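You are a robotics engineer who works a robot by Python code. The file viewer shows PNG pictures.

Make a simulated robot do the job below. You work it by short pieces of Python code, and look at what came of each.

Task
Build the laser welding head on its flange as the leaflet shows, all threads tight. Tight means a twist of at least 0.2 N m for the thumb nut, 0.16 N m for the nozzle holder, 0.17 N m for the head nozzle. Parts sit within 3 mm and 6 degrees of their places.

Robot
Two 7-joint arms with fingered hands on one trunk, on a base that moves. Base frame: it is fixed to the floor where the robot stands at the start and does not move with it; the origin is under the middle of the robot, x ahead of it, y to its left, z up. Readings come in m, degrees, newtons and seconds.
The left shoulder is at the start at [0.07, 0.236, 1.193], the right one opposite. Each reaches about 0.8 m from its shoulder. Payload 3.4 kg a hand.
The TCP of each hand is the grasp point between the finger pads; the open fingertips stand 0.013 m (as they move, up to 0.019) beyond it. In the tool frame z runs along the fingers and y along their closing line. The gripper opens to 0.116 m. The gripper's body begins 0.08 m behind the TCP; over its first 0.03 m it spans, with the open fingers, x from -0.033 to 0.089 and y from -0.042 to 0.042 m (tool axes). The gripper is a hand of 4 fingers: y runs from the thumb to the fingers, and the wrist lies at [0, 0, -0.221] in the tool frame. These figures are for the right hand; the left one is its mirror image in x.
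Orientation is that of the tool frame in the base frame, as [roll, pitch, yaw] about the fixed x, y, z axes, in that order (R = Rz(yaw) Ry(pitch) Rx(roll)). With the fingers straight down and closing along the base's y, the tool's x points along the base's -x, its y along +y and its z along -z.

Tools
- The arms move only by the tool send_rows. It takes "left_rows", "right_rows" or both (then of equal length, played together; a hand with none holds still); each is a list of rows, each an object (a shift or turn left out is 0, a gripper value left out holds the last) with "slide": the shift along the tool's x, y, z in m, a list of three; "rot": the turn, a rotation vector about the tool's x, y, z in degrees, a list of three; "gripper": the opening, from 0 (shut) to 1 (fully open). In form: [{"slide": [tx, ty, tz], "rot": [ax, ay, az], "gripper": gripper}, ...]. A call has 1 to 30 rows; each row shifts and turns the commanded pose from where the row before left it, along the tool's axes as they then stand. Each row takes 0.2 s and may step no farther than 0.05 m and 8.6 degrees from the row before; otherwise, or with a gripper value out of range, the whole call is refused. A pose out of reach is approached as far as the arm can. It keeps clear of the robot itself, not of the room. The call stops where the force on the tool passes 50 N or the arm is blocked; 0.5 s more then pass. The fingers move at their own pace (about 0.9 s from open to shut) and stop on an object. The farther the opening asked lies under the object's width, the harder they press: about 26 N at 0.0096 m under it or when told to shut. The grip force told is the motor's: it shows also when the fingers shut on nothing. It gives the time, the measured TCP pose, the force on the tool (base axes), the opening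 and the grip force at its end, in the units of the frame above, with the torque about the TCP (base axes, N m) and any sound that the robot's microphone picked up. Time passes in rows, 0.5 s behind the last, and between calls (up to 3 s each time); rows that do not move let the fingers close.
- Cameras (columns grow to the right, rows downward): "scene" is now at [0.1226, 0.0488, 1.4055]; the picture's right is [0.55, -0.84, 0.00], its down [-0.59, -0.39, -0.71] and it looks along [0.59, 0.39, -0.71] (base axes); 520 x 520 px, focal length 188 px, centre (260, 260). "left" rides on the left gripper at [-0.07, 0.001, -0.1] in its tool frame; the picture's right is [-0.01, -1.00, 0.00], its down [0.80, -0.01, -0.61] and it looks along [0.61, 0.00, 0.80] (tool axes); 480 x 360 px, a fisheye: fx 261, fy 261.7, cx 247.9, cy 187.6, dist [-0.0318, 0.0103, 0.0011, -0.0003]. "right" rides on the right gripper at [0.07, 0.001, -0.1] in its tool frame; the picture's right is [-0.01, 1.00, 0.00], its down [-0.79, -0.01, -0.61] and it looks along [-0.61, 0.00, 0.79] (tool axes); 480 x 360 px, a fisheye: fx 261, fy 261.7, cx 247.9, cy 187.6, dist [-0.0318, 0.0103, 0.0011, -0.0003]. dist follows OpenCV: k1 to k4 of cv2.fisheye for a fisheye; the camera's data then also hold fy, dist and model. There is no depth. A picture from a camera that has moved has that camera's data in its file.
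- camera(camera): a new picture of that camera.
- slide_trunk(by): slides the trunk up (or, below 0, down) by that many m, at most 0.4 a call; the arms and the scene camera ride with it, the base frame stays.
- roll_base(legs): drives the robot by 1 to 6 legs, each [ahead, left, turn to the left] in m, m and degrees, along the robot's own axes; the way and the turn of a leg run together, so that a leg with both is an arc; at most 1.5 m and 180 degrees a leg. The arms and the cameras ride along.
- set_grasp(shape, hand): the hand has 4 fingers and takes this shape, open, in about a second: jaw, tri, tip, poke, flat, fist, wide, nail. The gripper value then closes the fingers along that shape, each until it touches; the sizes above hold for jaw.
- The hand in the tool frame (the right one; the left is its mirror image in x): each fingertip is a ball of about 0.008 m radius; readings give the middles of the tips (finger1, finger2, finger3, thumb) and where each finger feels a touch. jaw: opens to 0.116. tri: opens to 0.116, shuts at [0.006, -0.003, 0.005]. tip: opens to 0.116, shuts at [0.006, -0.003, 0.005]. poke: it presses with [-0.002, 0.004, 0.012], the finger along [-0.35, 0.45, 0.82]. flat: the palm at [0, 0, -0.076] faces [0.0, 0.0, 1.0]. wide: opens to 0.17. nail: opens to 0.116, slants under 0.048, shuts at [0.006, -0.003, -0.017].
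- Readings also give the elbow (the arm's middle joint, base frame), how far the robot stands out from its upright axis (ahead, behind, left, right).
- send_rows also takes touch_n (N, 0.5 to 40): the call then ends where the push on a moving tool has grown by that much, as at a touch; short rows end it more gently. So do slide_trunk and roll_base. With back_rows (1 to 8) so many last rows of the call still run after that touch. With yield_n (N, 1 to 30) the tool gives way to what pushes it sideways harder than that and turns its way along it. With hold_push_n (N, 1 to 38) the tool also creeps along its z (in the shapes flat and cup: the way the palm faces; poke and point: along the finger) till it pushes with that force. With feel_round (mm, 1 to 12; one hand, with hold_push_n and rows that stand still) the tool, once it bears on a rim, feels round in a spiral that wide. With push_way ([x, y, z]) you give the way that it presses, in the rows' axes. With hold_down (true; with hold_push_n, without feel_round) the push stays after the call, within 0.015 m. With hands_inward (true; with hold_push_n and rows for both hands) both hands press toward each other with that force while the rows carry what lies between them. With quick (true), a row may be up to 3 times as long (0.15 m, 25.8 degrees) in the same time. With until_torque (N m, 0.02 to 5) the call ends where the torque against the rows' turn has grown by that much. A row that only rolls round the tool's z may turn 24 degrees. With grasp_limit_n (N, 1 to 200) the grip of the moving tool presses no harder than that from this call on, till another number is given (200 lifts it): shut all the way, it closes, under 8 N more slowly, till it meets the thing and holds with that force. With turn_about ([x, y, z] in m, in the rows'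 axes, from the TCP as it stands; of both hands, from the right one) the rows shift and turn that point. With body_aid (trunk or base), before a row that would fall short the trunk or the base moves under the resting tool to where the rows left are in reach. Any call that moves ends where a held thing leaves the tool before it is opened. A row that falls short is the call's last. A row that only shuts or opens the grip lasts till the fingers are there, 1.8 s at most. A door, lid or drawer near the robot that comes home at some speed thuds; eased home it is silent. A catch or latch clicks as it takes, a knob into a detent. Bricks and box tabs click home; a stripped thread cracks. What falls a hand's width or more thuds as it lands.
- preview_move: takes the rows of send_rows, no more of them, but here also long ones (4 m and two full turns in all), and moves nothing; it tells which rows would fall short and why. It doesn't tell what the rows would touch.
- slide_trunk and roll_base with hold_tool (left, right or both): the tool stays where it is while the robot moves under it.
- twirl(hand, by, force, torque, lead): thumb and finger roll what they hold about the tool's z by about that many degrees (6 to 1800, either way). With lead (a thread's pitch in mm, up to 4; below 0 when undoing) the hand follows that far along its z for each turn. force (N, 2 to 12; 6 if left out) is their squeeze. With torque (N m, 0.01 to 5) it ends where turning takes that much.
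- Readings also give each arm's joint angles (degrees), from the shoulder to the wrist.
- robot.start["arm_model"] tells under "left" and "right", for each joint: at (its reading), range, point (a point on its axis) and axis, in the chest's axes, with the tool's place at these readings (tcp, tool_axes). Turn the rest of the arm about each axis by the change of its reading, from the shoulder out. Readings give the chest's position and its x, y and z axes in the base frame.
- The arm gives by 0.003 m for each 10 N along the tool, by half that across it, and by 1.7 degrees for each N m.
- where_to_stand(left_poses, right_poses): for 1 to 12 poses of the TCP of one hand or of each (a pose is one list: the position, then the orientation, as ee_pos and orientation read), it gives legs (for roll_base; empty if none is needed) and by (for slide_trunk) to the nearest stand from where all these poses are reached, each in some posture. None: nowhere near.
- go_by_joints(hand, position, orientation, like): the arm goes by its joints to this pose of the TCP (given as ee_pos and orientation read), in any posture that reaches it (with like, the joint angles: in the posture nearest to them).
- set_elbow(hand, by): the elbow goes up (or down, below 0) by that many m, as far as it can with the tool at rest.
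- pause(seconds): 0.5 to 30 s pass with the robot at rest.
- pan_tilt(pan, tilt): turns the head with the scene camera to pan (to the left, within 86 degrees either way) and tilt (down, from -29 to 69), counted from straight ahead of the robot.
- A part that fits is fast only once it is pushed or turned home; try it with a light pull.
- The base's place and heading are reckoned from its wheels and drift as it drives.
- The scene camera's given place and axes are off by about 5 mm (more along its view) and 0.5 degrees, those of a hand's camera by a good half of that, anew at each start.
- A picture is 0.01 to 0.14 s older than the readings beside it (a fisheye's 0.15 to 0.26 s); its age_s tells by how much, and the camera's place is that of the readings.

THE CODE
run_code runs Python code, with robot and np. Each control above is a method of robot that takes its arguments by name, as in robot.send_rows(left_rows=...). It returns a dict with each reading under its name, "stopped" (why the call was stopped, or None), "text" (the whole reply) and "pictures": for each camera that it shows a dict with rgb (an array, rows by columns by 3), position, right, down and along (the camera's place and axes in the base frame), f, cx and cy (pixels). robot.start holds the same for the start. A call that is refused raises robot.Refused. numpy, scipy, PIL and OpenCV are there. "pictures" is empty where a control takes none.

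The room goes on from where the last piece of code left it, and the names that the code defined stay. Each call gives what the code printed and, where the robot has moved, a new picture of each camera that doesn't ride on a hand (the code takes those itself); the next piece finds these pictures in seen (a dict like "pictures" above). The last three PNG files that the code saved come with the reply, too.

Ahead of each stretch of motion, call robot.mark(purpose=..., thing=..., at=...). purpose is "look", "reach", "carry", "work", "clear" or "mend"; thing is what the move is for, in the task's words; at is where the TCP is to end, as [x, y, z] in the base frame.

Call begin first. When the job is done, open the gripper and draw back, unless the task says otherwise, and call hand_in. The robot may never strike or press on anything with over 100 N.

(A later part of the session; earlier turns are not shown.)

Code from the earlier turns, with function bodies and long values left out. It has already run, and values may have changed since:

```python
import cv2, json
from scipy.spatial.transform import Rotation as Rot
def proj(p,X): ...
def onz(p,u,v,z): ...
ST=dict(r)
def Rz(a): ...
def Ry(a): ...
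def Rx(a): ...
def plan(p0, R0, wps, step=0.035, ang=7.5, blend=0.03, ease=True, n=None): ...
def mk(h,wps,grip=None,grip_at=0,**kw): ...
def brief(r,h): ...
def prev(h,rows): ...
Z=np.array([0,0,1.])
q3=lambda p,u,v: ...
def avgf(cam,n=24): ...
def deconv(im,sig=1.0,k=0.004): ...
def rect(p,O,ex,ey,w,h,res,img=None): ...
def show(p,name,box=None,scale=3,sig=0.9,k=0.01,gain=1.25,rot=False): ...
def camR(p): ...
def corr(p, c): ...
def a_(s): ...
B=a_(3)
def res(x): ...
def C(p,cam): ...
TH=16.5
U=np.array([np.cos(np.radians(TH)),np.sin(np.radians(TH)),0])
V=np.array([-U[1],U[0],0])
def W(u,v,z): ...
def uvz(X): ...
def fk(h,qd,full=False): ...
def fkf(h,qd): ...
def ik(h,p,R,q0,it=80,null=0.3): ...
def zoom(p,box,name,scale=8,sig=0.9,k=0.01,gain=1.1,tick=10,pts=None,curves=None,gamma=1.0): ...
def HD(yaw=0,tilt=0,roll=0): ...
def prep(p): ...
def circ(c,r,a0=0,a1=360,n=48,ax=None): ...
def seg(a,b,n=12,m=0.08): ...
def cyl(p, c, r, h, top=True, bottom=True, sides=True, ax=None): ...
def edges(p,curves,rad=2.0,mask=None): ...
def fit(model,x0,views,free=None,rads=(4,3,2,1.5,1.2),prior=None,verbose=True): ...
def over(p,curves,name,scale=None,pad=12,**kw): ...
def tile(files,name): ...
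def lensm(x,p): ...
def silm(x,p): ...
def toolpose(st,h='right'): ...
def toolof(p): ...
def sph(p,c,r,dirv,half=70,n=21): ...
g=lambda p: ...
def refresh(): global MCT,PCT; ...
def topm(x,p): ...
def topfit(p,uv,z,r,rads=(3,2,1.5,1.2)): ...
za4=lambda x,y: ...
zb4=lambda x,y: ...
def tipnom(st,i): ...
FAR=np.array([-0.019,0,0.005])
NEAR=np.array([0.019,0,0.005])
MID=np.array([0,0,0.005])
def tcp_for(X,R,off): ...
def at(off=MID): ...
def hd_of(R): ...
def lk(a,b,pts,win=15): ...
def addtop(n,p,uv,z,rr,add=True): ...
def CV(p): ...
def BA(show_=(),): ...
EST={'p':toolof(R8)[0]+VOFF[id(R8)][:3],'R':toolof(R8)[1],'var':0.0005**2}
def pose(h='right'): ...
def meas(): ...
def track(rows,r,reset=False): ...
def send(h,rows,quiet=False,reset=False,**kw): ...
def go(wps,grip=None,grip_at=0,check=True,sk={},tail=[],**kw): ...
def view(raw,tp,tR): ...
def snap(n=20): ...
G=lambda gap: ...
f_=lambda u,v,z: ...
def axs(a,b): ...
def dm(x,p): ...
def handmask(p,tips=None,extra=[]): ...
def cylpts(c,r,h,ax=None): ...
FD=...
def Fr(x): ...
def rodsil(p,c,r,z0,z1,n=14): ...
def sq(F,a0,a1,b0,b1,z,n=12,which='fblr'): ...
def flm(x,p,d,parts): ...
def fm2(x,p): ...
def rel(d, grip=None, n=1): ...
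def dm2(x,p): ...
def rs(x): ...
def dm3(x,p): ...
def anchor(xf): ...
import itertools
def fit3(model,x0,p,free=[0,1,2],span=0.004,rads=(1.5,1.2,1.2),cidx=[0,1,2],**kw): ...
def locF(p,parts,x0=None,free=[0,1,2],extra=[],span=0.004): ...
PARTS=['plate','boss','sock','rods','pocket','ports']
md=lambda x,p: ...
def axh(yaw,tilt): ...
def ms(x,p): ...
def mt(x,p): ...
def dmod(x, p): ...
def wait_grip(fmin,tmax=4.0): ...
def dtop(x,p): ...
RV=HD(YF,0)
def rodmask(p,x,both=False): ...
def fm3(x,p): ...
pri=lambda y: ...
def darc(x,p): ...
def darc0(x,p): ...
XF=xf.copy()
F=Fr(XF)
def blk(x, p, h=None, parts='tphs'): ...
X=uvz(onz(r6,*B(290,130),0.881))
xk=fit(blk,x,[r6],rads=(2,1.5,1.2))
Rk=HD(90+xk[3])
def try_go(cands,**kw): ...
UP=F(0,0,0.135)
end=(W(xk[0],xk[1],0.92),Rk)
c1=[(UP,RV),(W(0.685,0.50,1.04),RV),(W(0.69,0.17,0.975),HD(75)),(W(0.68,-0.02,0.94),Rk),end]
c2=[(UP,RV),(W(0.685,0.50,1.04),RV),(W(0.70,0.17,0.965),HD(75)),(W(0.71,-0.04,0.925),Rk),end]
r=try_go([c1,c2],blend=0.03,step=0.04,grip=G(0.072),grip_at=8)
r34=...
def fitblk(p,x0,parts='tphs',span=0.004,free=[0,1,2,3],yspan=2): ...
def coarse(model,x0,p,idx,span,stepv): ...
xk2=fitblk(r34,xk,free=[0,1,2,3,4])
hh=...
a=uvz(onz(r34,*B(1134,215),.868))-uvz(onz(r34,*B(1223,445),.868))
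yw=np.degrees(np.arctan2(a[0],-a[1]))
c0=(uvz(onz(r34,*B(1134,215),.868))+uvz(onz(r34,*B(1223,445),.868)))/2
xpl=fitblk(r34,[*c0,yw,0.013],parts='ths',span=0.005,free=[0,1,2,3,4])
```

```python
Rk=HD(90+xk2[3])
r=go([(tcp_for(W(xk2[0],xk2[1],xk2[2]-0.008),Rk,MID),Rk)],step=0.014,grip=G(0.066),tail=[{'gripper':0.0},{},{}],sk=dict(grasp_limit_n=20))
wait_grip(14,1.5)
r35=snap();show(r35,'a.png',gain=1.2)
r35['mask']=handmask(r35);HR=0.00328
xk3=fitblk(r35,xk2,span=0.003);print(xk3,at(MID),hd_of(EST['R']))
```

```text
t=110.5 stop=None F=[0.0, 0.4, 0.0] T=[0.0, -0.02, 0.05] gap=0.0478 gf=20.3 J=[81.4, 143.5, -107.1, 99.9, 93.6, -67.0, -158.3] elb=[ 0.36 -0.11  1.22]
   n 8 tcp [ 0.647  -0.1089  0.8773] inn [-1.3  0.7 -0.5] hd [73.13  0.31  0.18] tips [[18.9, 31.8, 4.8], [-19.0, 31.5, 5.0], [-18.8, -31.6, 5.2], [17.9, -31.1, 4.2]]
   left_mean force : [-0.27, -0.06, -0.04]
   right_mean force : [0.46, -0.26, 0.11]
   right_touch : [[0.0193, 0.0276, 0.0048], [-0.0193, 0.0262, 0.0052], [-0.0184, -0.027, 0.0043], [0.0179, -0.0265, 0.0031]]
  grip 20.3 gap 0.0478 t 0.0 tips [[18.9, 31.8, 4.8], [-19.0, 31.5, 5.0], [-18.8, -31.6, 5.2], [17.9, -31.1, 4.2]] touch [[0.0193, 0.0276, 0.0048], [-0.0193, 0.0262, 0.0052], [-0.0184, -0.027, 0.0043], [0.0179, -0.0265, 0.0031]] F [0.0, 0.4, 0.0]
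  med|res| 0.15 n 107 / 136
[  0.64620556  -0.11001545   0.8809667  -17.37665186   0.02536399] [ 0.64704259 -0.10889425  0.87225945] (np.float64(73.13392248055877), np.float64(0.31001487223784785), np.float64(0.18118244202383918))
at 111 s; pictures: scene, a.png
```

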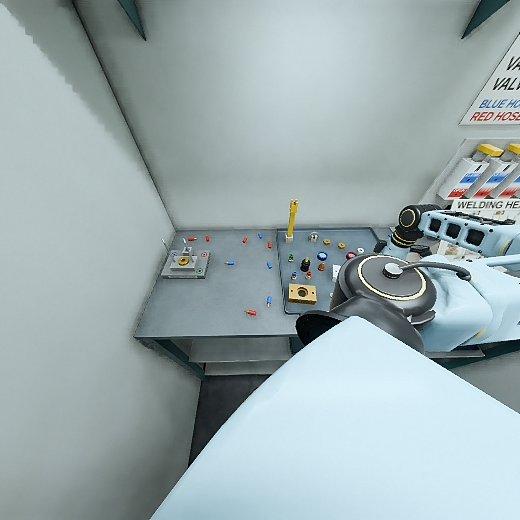

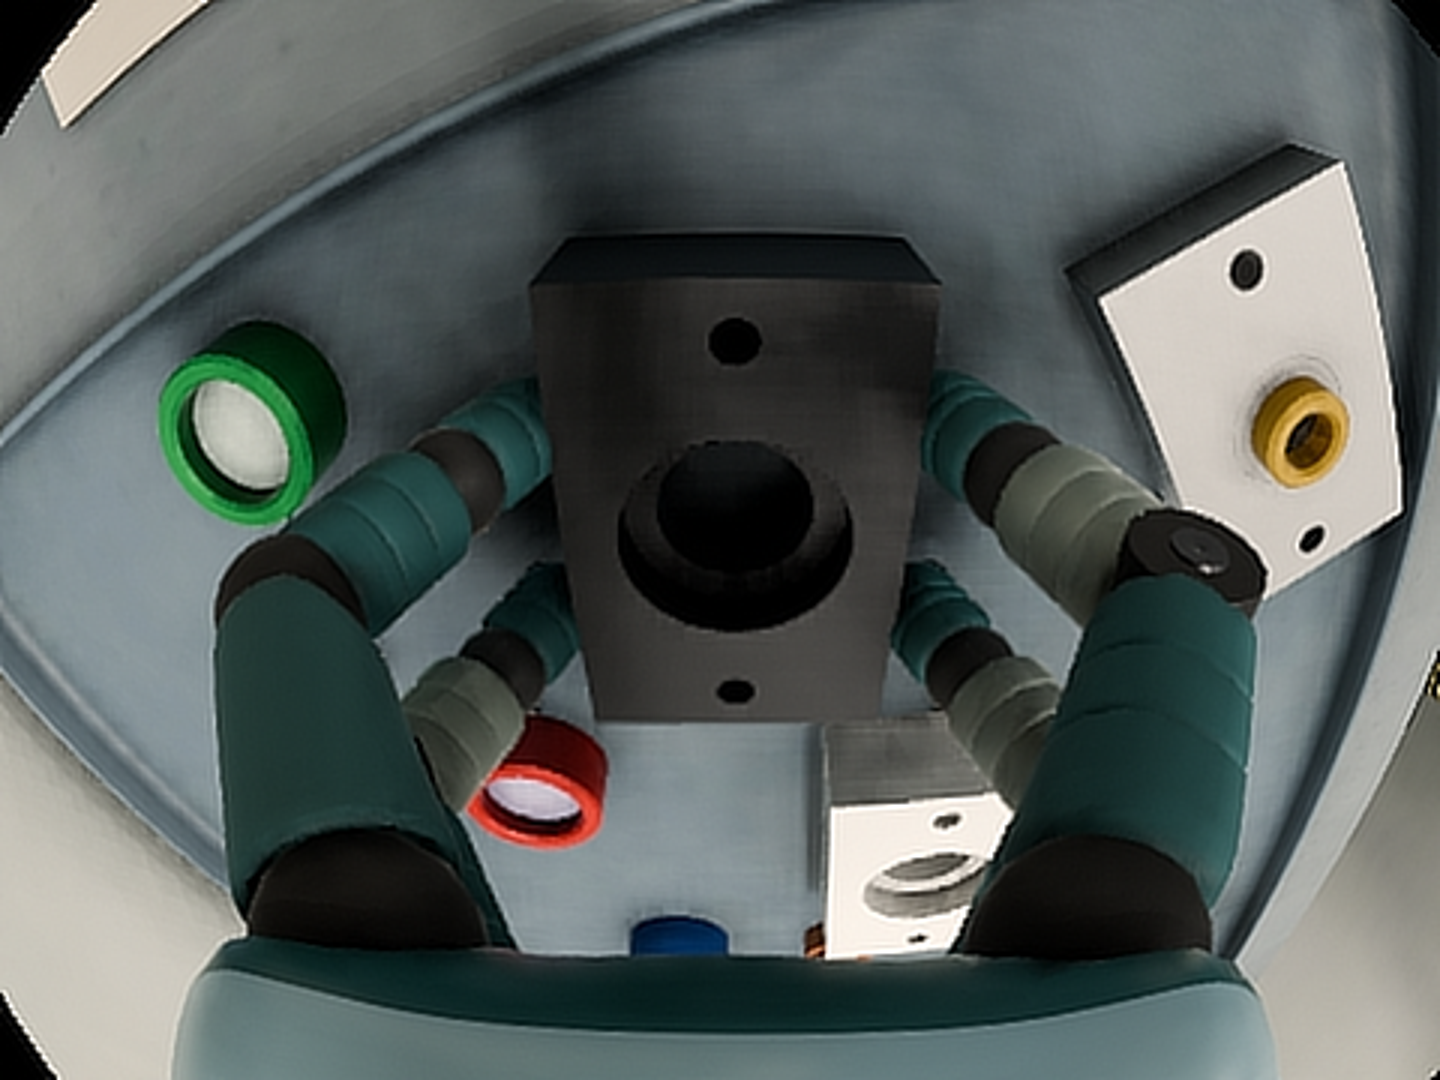

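```python
tp,tR=pose();OT=tR.T@(W(*xk3[:3])-tp);OR=tR.T@Rz(TH+xk3[3]);print(OT)
def place_pose(X,yaw,OT,OR):
    R=Rz(TH+yaw)@OR.T;return (np.asarray(X)-R@OT,R)
endp=place_pose(F(0,0,0.108+0.0255+0.010),XF[3],OT,OR)
robot.mark(purpose='carry',thing='black block',at=F(0,0,0.022).round(3).tolist())
c1=[(W(0.652,-0.104,0.92),Rk),(W(0.69,-0.01,0.96),HD(76)),(W(0.69,0.25,1.02),HD(85)),(endp[0]+W(0,-0.05,0.008),endp[1]),endp]
r=try_go([c1],blend=0.03,step=0.035)
r36=snap();show(r36,'a.png',gain=1.2)
```

```text
[ 0.00126869  0.00050329 -0.0037127 ]
path 0 23
t=116.4 stop=None F=[-0.3, -0.5, -2.8] T=[0.0, -0.01, 0.01] gap=0.0478 gf=19.9 J=[84.5, 30.5, -68.9, 63.8, 77.3, -103.9, -99.0] elb=[0.6  0.29 1.18]
   n 25 tcp [0.6744 0.5776 1.0284] inn [ 0.5 -0.1 -3.1] hd [90.05  0.28  0.12] tips [[18.9, 31.8, 4.8], [-19.0, 31.5, 5.0], [-18.5, -30.7, 4.5], [17.9, -31.1, 4.2]]
   left_mean force : [-0.09, -0.3, 0.03]
   right_mean force : [0.17, 0.47, -2.51]
   right_touch : [[0.0187, 0.0271, 0.0055], [-0.0185, 0.0267, 0.0043], [-0.0183, -0.0269, 0.004], [0.018, -0.0269, 0.0042]]
at 116 s; pictures: scene, a.png
```

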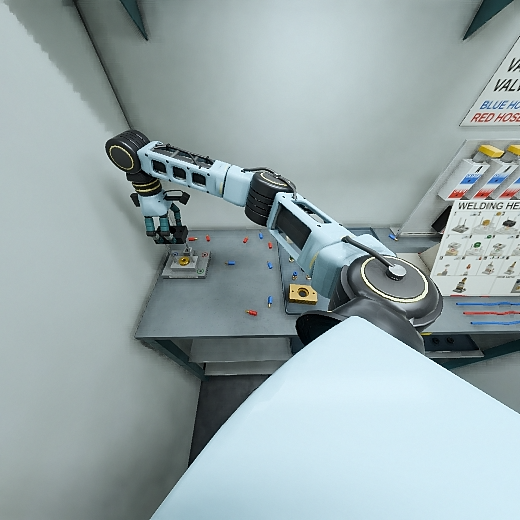

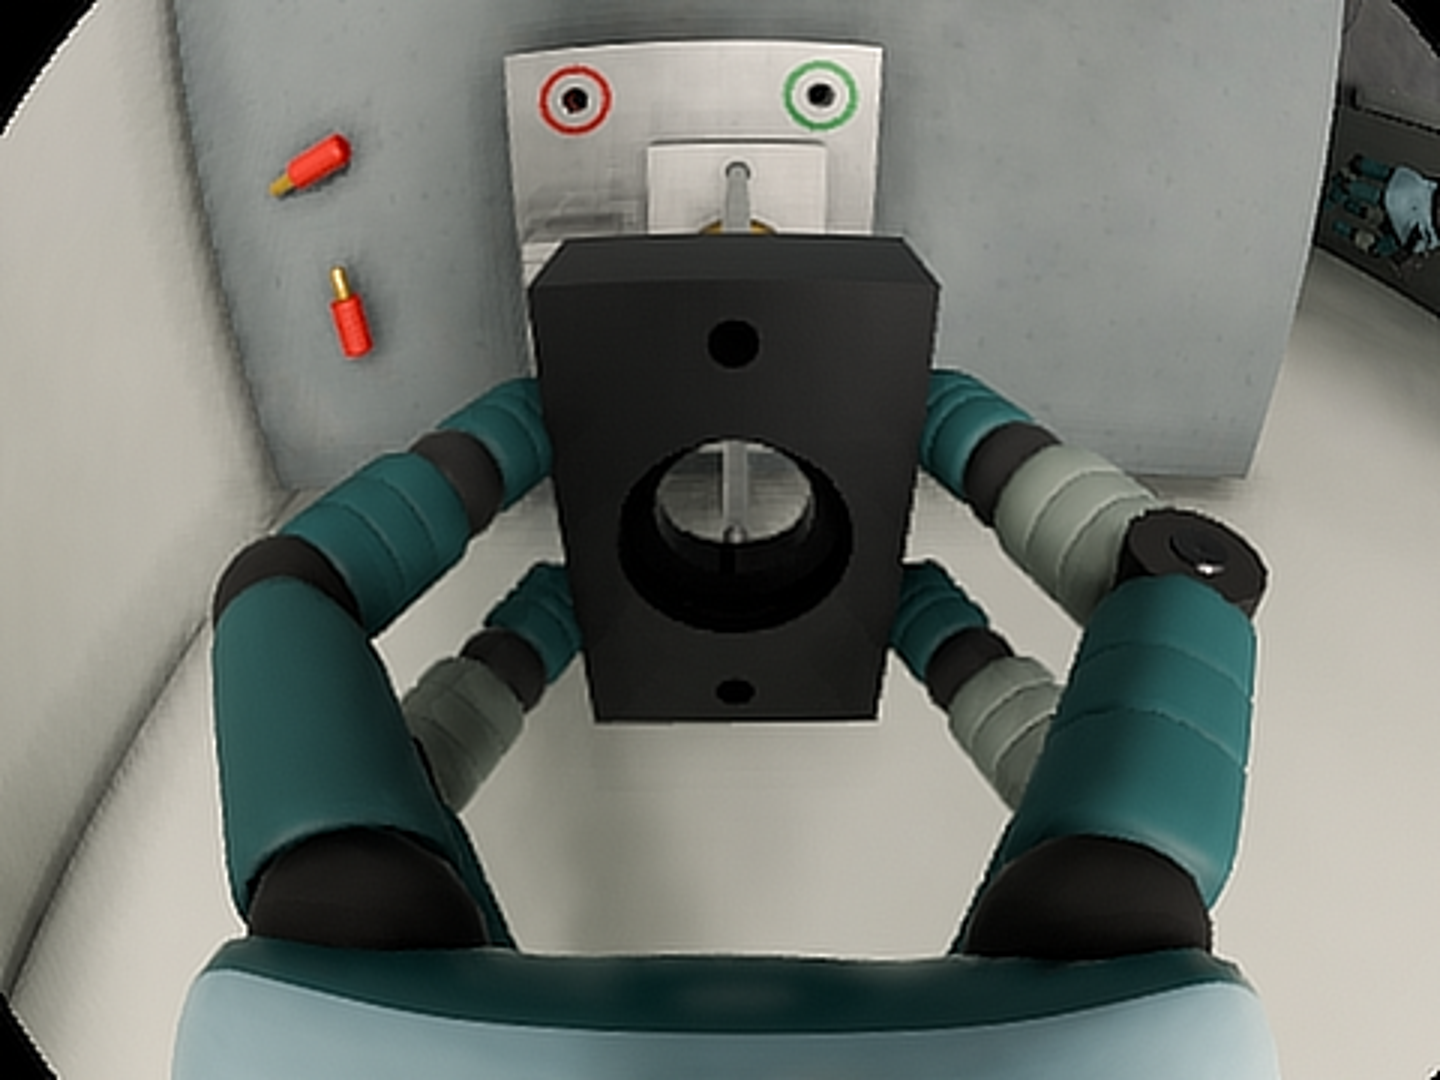

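```python
def Fr6(x):
    A_=Rot.from_rotvec(np.radians(x[5])*U+np.radians(x[6])*V).as_matrix()@Rz(TH+x[3]);o=W(*x[:3]);return lambda a,b,c:o+A_@np.array([a,b,c]),A_
def blk6(x,p,parts='tphs'):
    F_,A_=Fr6(x);o=[]
    if 't' in parts:o+=sq(F_,-0.027,0.027,-0.042,0.042,0,20)
    if 'p' in parts:o+=[circ(F_(0,0,0),0.0183,n=32,ax=A_)]
    if 'h' in parts:o+=[circ(F_(0,s*0.033,0),HR,n=12,ax=A_) for s in (-1,1)]
    if 's' in parts:o+=sq(F_,-0.027,0.027,-0.042,0.042,-x[4],16,'r')+[seg(F_(s*0.027,-0.042,0),F_(s*0.027,-0.042,-x[4]),6) for s in (-1,1)]
    return o
def blkpts(x):
    F_,A_=Fr6(x);return np.array([F_(a,b,c) for a in (-.028,.028) for b in (-.043,.043) for c in (0,-x[4])])
def held_block(p,OT,OR,h,parts='tphs',free=[0,1,2,3,5,6]):
    tp,tR=p['tp'],p['tR'];A_=tR@OR;yaw=np.degrees(np.arctan2(A_[1,0],A_[0,0]))-TH;n=A_[:,2]
    x0=[*uvz(tp+tR@OT),yaw,h,-np.degrees(n@V),np.degrees(n@U)]
    p['mask']=handmask(p);m=lambda x,q:blk6(x,q,parts)
    x=coarse(m,x0,p,[0,1,2],[0.002]*3,[0.0004]*3)
    return fit(m,x,[p],free=free,rads=(1.5,1.2,1.2),prior=lambda y:np.r_[(y[5]-x0[5])/0.5*0.5,(y[6]-x0[6])/0.5*0.5])
xb=held_block(r36,OT,OR,0.0254);print(xb.round(4))
xf=locF(r36,PARTS,extra=[blkpts(xb)],free=[0,1,2],span=0.004);print(xf.round(4))
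def report(xb,xf):
    Fb,_=Fr6(xb);Ff=Fr(xf)
    for s in (-1,1): print(' hole-rodtop',s,(uvz(Fb(0,s*0.033,-xb[4])-Ff(0,s*0.033,0.108))*1e3).round(2))
report(xb,xf)
Ff=Fr(xf)
over(r36,flm(xf,r36,FD,PARTS)+blk6(xb,r36),'a.png',scale=4,gamma=0.7)
zoom(r36,(215,140,275,200),'b.png',14,gamma=0.7,curves=[proj(r36,c) for c in rodsil(r36,Ff(0,0.033,0),0.0028,0.05,0.088)+rodsil(r36,Ff(0,0.033,0),0.003,0.09,0.108)+[circ(Ff(0,0.033,0.108),0.003)]]);
```

```text
med|res| 0.16 n 129 / 164
[ 0.6741  0.5765  1.0321 -0.4941  0.0254 -0.3018 -0.389 ]
  med|res| 0.14 n 150 / 372
[ 0.674   0.5757  0.8903 -0.53  ]
 hole-rodtop -1 [0.28 0.62 8.58]
 hole-rodtop 1 [0.24 0.62 8.23]
at 116 s; pictures: a.png, b.png
```

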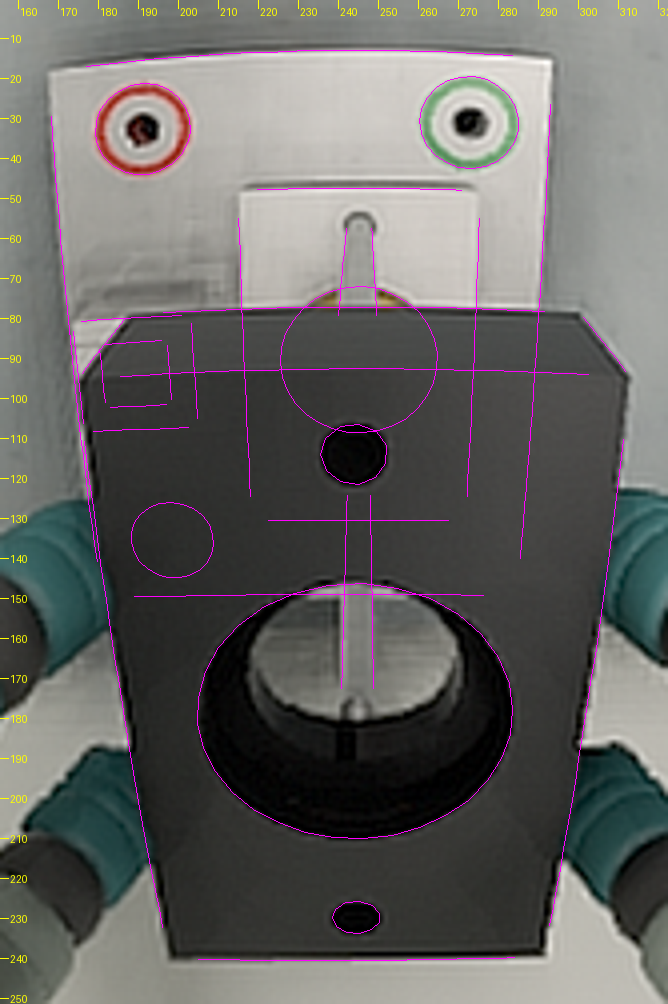

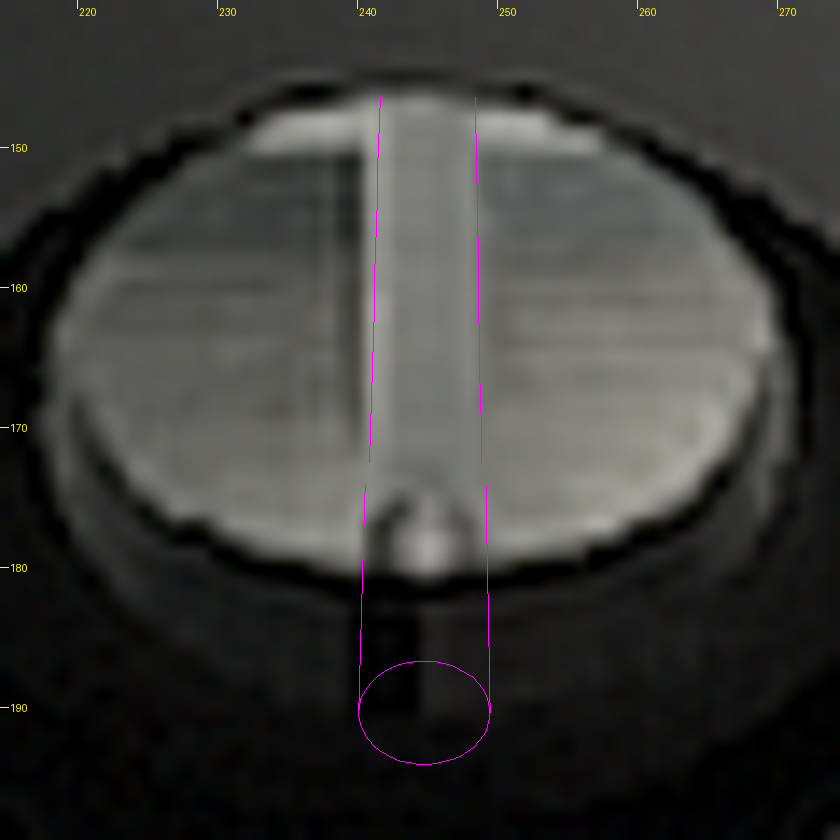

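```python
d=anchor(xf)
robot.mark(purpose='carry',thing='black block',at=F(0,0,0.022).round(3).tolist())
rows=rel(W(-0.00026,-0.00062,-0.004),n=1)+rel(-Z*0.002)+rel(-Z*0.011,n=9)
r=send('right',rows,touch_n=2.5)
print(r['text'][:200])
```

```text
anchor shift mm [-0.46  0.62  0.74]
t=119.0 stop=None F=[-0.6, -0.2, -2.7] T=[0.01, 0.03, -0.01] gap=0.0478 gf=19.6 J=[83.4, 31.2, -70.2, 64.6, 77.6, -101.9, -98.7] elb=[0.6  0.28 1.18]
   n 11 tcp [0.6737 0.5775 1.0121] inn [ 0.9 -0.2 -1.4] hd [90.06  0.23  0.12] tips [[18.9, 31.8, 4.8], [-18.3, 32.6, 4.2], [-18.5, -30.7, 4.5], [17.9, -31.1, 4.2]]
   right_touch : [[0.0184, 0.0265, 0.0056], [-0.0187, 0.027, 0.0038], [-0.0193, -0.0266, 0.0057], [0.018, -0.0272, 0.0035]]
time: 119.0
left_ee_pos: [-0.1346, 0.5443, 0.4303]
left_orientation: [-180.0, 20.0, -113.2]
left_force: [-0.6, -0.6, -0.2]
left_wrist_torque: [-0.01, -0.02, 0.02]
left_finger_gap: 0.0162
left_gripper_
at 119 s; pictures: scene
```

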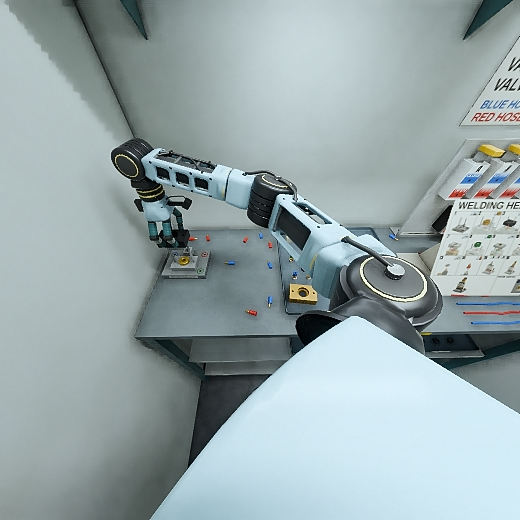

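```python
rows=rel(-Z*0.088,n=18)+rel(-Z*0.0132,n=9)
r=send('right',rows+[{}],touch_n=4.0)
r37=snap();show(r37,'a.png',gain=1.2)
xb=held_block(r37,OT,OR,0.0254);print(xb.round(4))
xf=locF(r37,['plate','ports','sock'],extra=[blkpts(xb)]+rodmask(r37,XF),span=0.004);print(xf.round(4),((xb[:3]-xf[:3])*1e3).round(2))
```

```text
t=125.0 stop=stopped in row 28 (right hand): the force on the tool changed by as much as was asked; the commanded pose now lies on the row's line, as far along as the tool got F=[0.4, 0.3, -2.8] T=[0.01, 0.0, 0.0] gap=0.0478 gf=19.9 J=[74.0, 31.1, -73.0, 63.8, 74.1, -91.2, -99.4] elb=[0.6  0.28 1.14]
   n 28 tcp [0.6737 0.5777 0.9125] inn [-0.1  0.2  1.6] hd [90.19  0.23  0.13] tips [[18.9, 31.8, 4.8], [-18.3, 32.6, 4.2], [-19.1, -32.4, 4.7], [19.3, -32.0, 4.7]]
   right_touch : [[0.0192, 0.0276, 0.0048], [-0.019, 0.0269, 0.0036], [-0.0189, -0.0268, 0.0046], [0.0187, -0.0274, 0.0048]]
   stopped in row 28 (right hand) : the force on the tool changed by as much as was asked; the commanded pose now lies on the row's line, as far along as the tool got
  med|res| 0.11 n 99 / 164
[ 0.6735  0.5764  0.9161 -0.4788  0.0254  0.1774 -0.3586]
  med|res| 0.14 n 97 / 212
[ 0.6742  0.5766  0.8904 -0.53  ] [-0.65 -0.21 25.7 ]
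at 125 s; pictures: scene, a.png
```

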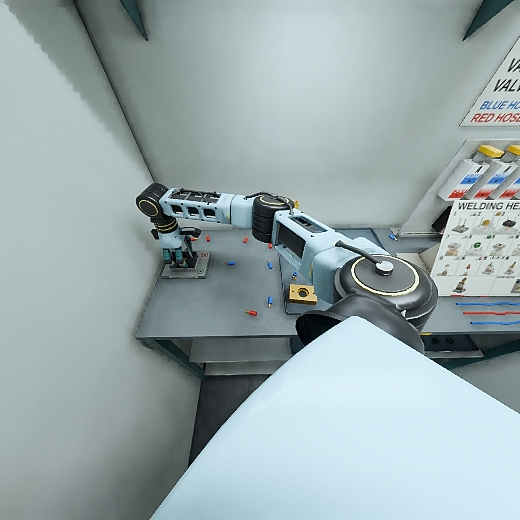

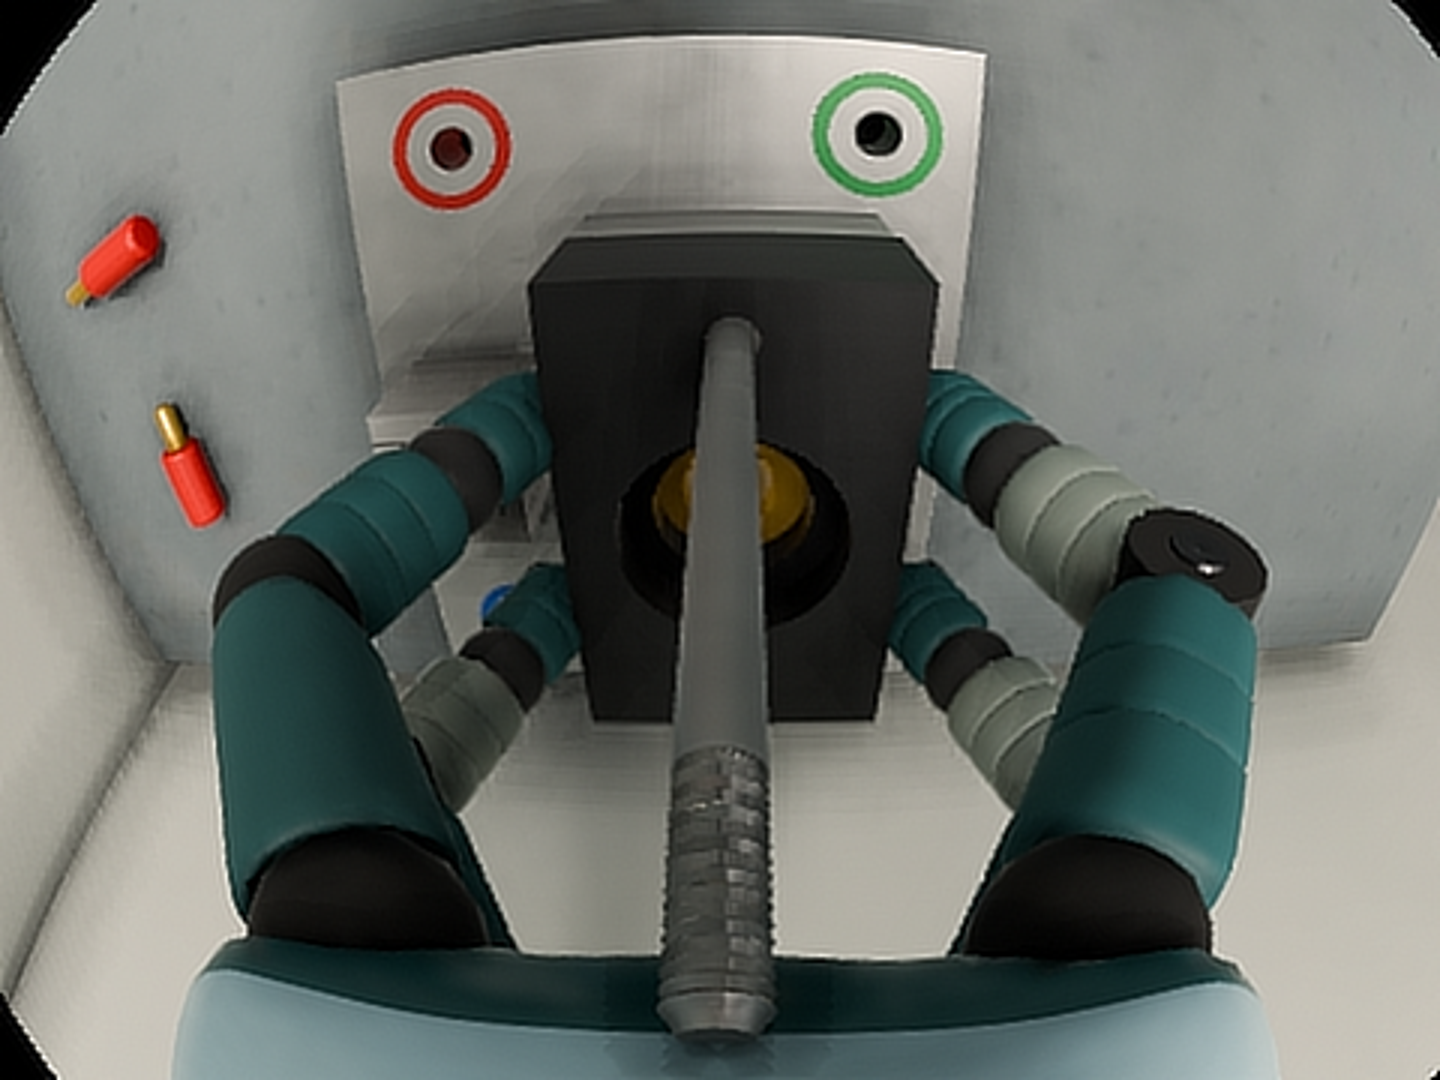

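```python
robot.mark(purpose='clear',thing='black block',at=F(0,0,0.135).round(3).tolist())
r=send('right',[{'gripper':G(0.070)},{}])
r38=snap(12)
xb=held_block(r38,OT,OR,0.0254);xf=locF(r38,['plate','ports','sock'],extra=[blkpts(xb)]+rodmask(r38,XF),span=0.003);print(xf.round(4),((xb[:3]-xf[:3])*1e3).round(2),xb[3:].round(3))
anchor(xf)
ZTR=0.8553
ITEMS={'blue':[(0.7236,0.068,.018,.8715)],'red':[(0.7205,-0.040,.018,.8715)],'green':[(0.7275,-0.148,.018,.8715)],'ring':[(0.7527,-0.090,.012,.863)],'nutA':[(0.7743,-0.019,.013,.8705)],'nutB':[(0.797,0.034,.013,.8705)],
'nozzle':[(0.670,0.0836,.012,.866),(0.670,0.0836,.007,.878),(0.670,0.0836,.003,.887)],'holder':[(0.670,0.145,.016,.90),(0.670,0.145,.005,.914)],'fitR':[(0.629,0.139,.008,.889)],'fitB':[(0.628,0.189,.008,.889)],'fitG':[(0.708,0.191,.008,.889)],'wheel':[(0.812,0.088,.022,.90)],'arm':[(0.812,0.188,.016,1.045)]}
def boxitem(x,top):
    F_=Fr(x);return [(*uvz(F_(a,b,0))[:2],.014,top) for a in (-.015,.015) for b in (-.03,-.01,.01,.03)]
ITEMS['plate']=boxitem(xpl,.871)+[(xpl[0],xpl[1],.01,.879)]
def handballs(gap,gap2=None):
    o=[]
    for x,g in ((0.019,gap),(-0.019,gap if gap2 is None else gap2)):
        yt=g/2+0.008;yk=np.interp(yt,[0.008,0.021,0.033,0.039,0.066],[0.040,0.0486,0.056,0.058,0.059])
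        for s in (-1,1):
            t=np.array([x,s*yt,0.005]);k=np.array([x,s*yk,-0.033]);b=np.array([x,s*0.03,-0.072])
            for f in np.linspace(0,1,8): o.append([*(t*(1-f)+k*f),0.008+0.004*f]);o.append([*(k*(1-f)+b*f),0.012])
    for y in (-.025,0,.025):
        for z in (-0.102,-0.125): o.append([0,y,z,0.029])
    o+=[[0.072,0,-0.1,0.02],[0.05,0,-0.115,0.012],[-0.038,0,-0.125,0.014],[0,0,-0.165,0.04],[0,0,-0.221,0.06]]
    return np.array(o)
def clear(tp,tR,gap,gap2=None,skip=(),items=None):
    hb=handballs(gap,gap2);Pw=uvz(tp+hb[:,:3]@tR.T);out={}
    for n,cs in (ITEMS if items is None else items).items():
        if n in skip: continue
        d=1
        for u,v,rr,top in cs:
            dr=np.maximum(np.hypot(Pw[:,0]-u,Pw[:,1]-v)-rr,0);dz=np.maximum(Pw[:,2]-top,0);d=min(d,(np.hypot(dr,dz)-hb[:,3]).min())
        out[n]=d
    out['wallL']=(0.668-Pw[:,1]-hb[:,3]).min();out['wallB']=(0.888-Pw[:,0]-hb[:,3]).min()
    k=sorted(out,key=out.get)[:2];return [(n,round(out[n]*1e3,1)) for n in k]
for hd in (0,20,45,60,73,90): print(hd,clear(tcp_for(W(0.7236,0.068,0.8675),HD(hd),MID),HD(hd),0.036,skip=('blue',)))
```

```text
t=126.4 stop=None F=[-0.6, 0.2, -0.5] T=[0.04, 0.01, 0.0] gap=0.0701 gf=0.1 J=[74.0, 30.9, -73.0, 63.5, 74.0, -91.2, -99.5] elb=[0.59 0.28 1.14]
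   n 2 tcp [0.6737 0.5777 0.9125] inn [-0.1  0.6  0.3] hd [90.19  0.23  0.13] tips [[19.0, 42.3, 4.3], [-19.5, 42.7, 4.4], [-19.2, -43.3, 5.4], [17.4, -43.3, 3.8]]
   left_mean force : [-0.16, -0.02, -0.07]
   right_mean force : [0.14, -0.12, -0.63]
  med|res| 0.13 n 124 / 164
  med|res| 0.15 n 117 / 212
[ 0.6742  0.5763  0.8898 -0.53  ] [-0.32 -0.19 26.03] [-0.161  0.025  0.145  0.277]
anchor shift mm [-0.65  0.04  1.28]
0 [('holder', np.float64(15.4)), ('nozzle', np.float64(16.2))]
20 [('nozzle', np.float64(7.0)), ('holder', np.float64(12.0))]
45 [('nozzle', np.float64(-1.6)), ('holder', np.float64(13.3))]
60 [('nozzle', np.float64(0.5)), ('wheel', np.float64(11.7))]
73 [('wheel', np.float64(4.4)), ('nozzle', np.float64(9.2))]
90 [('nozzle', np.float64(-0.6)), ('wheel', np.float64(3.7))]
at 126 s; pictures: scene
```

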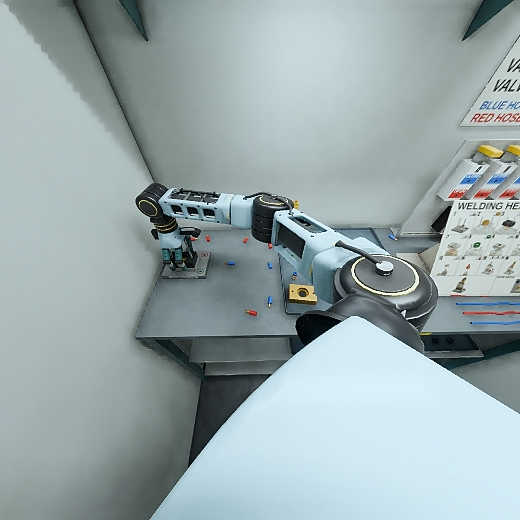

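```python
Rb_=HD(8)
robot.mark(purpose='reach',thing='blue lens',at=[*W(0.7236,0.068,0.872).round(3)])
tp,_=pose();up=tp.copy();up[2]=XF[2]+0.135
c1=[(up,RV),(W(0.68,0.50,1.035),HD(82)),(W(0.69,0.20,0.985),HD(25)),(W(0.72,0.08,0.945),Rb_),(W(0.7236,0.068,0.905),Rb_)]
r=try_go([c1],blend=0.025,step=0.04,grip=G(0.038),grip_at=7)
r39=snap();show(r39,'a.png',gain=1.2)
def lens(x,p):
    c=W(*x[:3]);d=p['position']-c;az=np.degrees(np.arctan2(d@V,d@U))
    return cyl(p,c-Z*0.0008,x[3],0.0144,top='far')+[circ(c,x[4],az+110,az+250,16)]
r39['mask']=handmask(r39)
xl=fit3(lens,[0.7236,0.068,0.8715,0.018,0.0135],r39,free=[0,1,2,4]);print(xl)
over(r39,lens(xl,r39),'b.png')
```

```text
path 0 19
t=131.6 stop=None F=[-0.6, -0.1, 0.4] T=[0.03, 0.02, 0.0] gap=0.0378 gf=0.1 J=[64.0, 120.7, -88.7, 107.0, 96.9, -65.9, -62.8] elb=[ 0.48 -0.07  1.25]
   n 21 tcp [0.7233 0.0677 0.9041] inn [-0.4 -0.5 -1.2] hd [ 8.03 -0.01  0.06] tips [[19.4, 26.8, 5.6], [-19.5, 27.1, 4.4], [-19.3, -26.9, 4.7], [18.3, -26.7, 4.4]]
   left_mean force : [0.08, -0.02, 0.11]
   right_mean force : [0.41, 0.15, -0.23]
  med|res| 0.19 n 69 / 79
[0.72248985 0.06897998 0.87180855 0.018      0.01277176]
at 132 s; pictures: scene, a.png, b.png
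```

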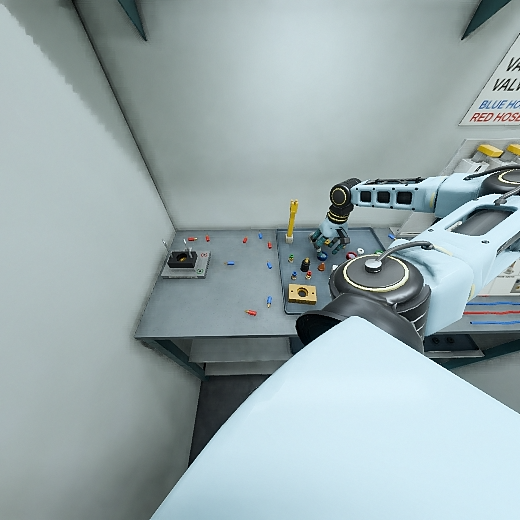

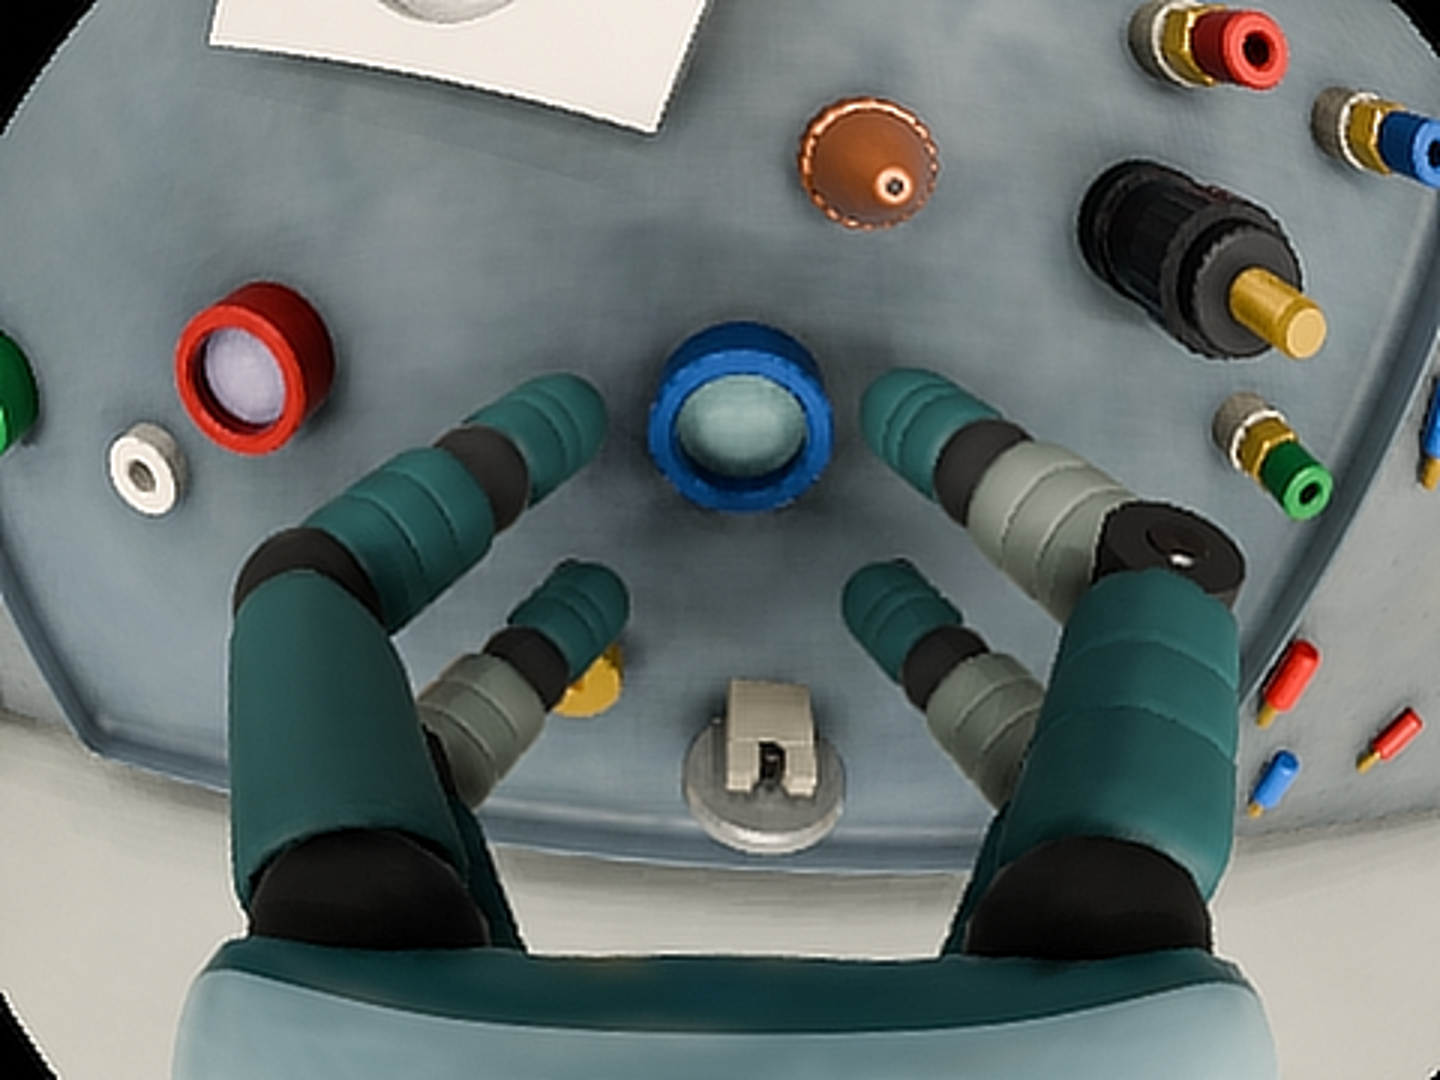

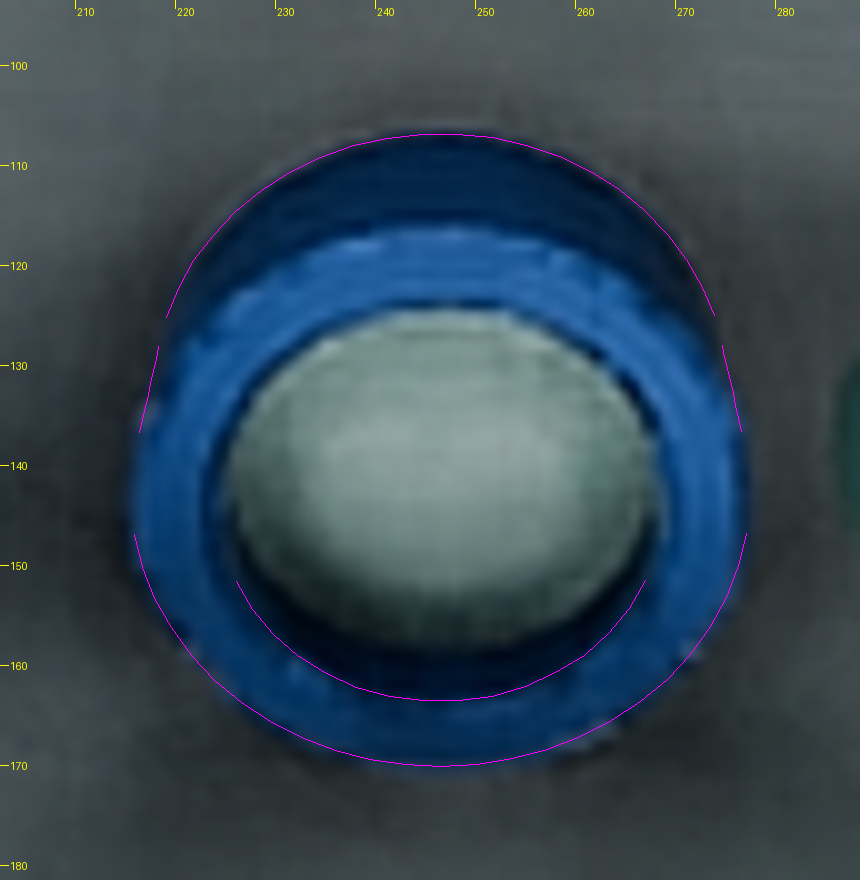

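```python
import inspect
print(EST, xl, XF, MID, NEAR, FAR)
print({k:v for k,v in ST.items() if k not in ('pictures','text')})
p=snap(); show(p,'a.png')
print(ITEMS)
```

```text
{'p': array([0.67433612, 0.27032483, 0.90412179]), 'R': array([[-9.09754921e-01, -4.15145286e-01, -6.12907975e-04],
       [-4.15145677e-01,  9.09754599e-01,  7.97885254e-04],
       [ 2.26357547e-04,  9.80326132e-04, -9.99999494e-01]]), 'var': np.float64(5.116914796726454e-07)} [0.72248985 0.06897998 0.87180855 0.018      0.01277176] [ 0.67353635  0.57631653  0.89106418 -0.53      ] [0.    0.    0.005] [0.019 0.    0.005] [-0.019  0.     0.005]
{'stopped': None, 'time': 131.6, 'left_ee_pos': [-0.1345, 0.5438, 0.4307], 'left_orientation': [179.9, 20.1, -113.1], 'left_force': [-0.2, 0.7, -0.4], 'left_mean force': [0.08, -0.02, 0.11], 'left_wrist_torque': [0.02, 0.0, 0.01], 'left_finger_gap': 0.0162, 'left_gripper_force': 0.1, 'left_shape': 'jaw', 'left_fingertips': [[-0.0189, 0.0169, 0.005], [0.0193, 0.0162, 0.0055], [0.0203, -0.0168, 0.0049], [-0.0192, -0.0169, 0.0045]], 'left_joint angles': [-20.8, 4.6, -3.8, 42.5, -145.3, 1.7, -118.7], 'left_elbow': [-0.1937, 0.3941, 0.9304], 'right_ee_pos': [0.6749, 0.2715, 0.9041], 'right_orientation': [179.8, 0.0, -155.4], 'right_force': [-0.6, -0.1, 0.4], 'right_mean force': [0.41, 0.15, -0.23], 'right_wrist_torque': [0.03, 0.02, 0.0], 'right_finger_gap': 0.0378, 'right_gripper_force': 0.1, 'right_shape': 'jaw', 'right_fingertips': [[0.0194, 0.0268, 0.0056], [-0.0195, 0.0271, 0.0044], [-0.0193, -0.0269, 0.0047], [0.0183, -0.0267, 0.0044]], 'right_joint angles': [64.0, 120.7, -88.7, 107.0, 96.9, -65.9, -62.8], 'right_elbow': [0.4776, 0.071, 1.2476], "right joints allow a turn about the tool's z of": [230.0, -110.0], 'trunk travel left (down, up)': [-0.703,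 0.237], 'robot x, y, heading': [0.0421, 0.2892, 66.8], 'stands out': [0.291, 0.263, 0.318, 0.652], 'chest position': [0.0468, 0.2921, 1.1961], 'chest axes': [[0.3937, 0.9193, -0.0001], [-0.9193, 0.3937, 0.0013], [0.0013, -0.0004, 1.0]], 'head pan, tilt': [-50.0, 50.0]}
{'blue': [(0.7236, 0.068, 0.018, 0.8715)], 'red': [(0.7205, -0.04, 0.018, 0.8715)], 'green': [(0.7275, -0.148, 0.018, 0.8715)], 'ring': [(0.7527, -0.09, 0.012, 0.863)], 'nutA': [(0.7743, -0.019, 0.013, 0.8705)], 'nutB': [(0.797, 0.034, 0.013, 0.8705)], 'nozzle': [(0.67, 0.0836, 0.012, 0.866), (0.67, 0.0836, 0.007, 0.878), (0.67, 0.0836, 0.003, 0.887)], 'holder': [(0.67, 0.145, 0.016, 0.9), (0.67, 0.145, 0.005, 0.914)], 'fitR': [(0.629, 0.139, 0.008, 0.889)], 'fitB': [(0.628, 0.189, 0.008, 0.889)], 'fitG': [(0.708, 0.191, 0.008, 0.889)], 'wheel': [(0.812, 0.088, 0.022, 0.9)], 'arm': [(0.812, 0.188, 0.016, 1.045)], 'plate': [(np.float64(0.5393225253972931), np.float64(-0.13240315654512003), 0.014, 0.871), (np.float64(0.5327887568179436), np.float64(-0.11350051471516663), 0.014, 0.871), (np.float64(0.5262549882385941), np.float64(-0.0945978728852132), 0.014, 0.871), (np.float64(0.5197212196592444), np.float64(-0.07569523105525981), 0.014, 0.871), (np.float64(0.5676764881422233), np.float64(-0.12260250367609568), 0.014, 0.871), (np.float64(0.5611427195628738), np.float64(-0.10369986184614229), 0.014, 0.871), (np.float64(0.554608950983524), np.float64(-0.08479722001618888), 0.014, 0.871), (np.float64(0.5480751824041746), np.float64(-0.06589457818623547), 0.014, 0.871), (np.float64(0.5436988539007339), np.float64(-0.09914886736567777), 0.01, 0.879)]}
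at 132 s; pictures: a.png
```

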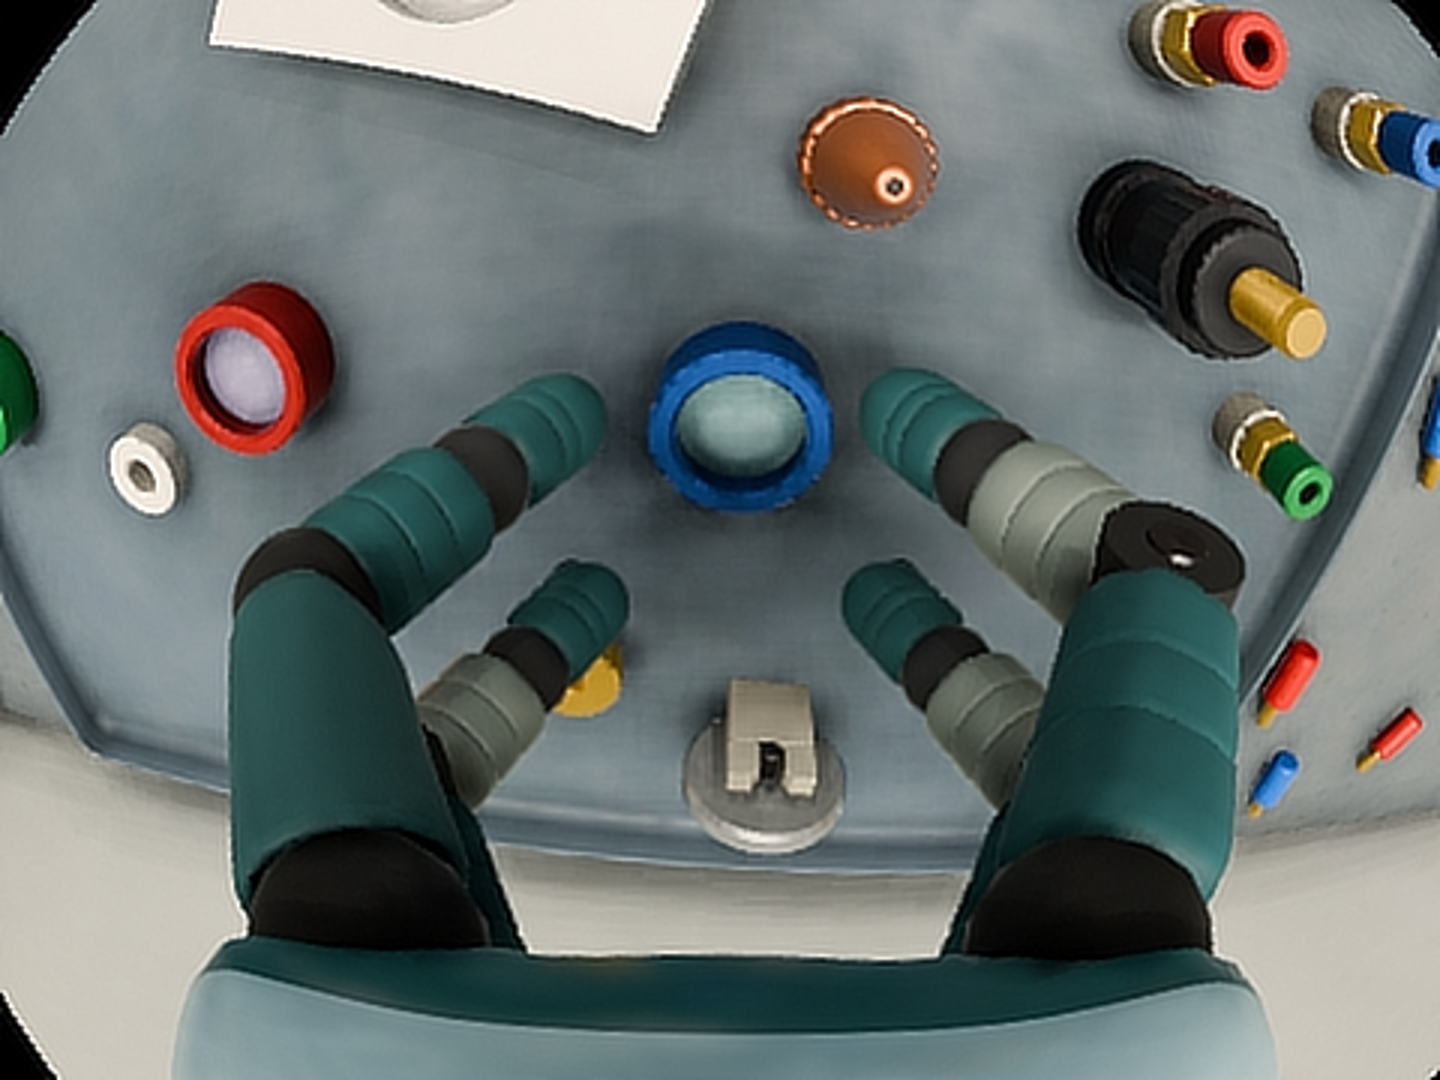

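```python
print(uvz(W(*xl[:3])), at(), hd_of(pose()[1]))
p=snap();p['mask']=handmask(p)
x=fit3(lens,xl,p);print(x)
over(p,lens(x,p),'a.png')
```

```text
[0.72248985 0.06897998 0.87180855] [0.72334137 0.06767567 0.8991218 ] (np.float64(8.028491449983406), np.float64(-0.01296933222495317), np.float64(0.05616855891705443))
  med|res| 0.19 n 69 / 79
[0.72247029 0.06898186 0.87184464 0.018      0.01277176]
at 132 s; pictures: a.png
```

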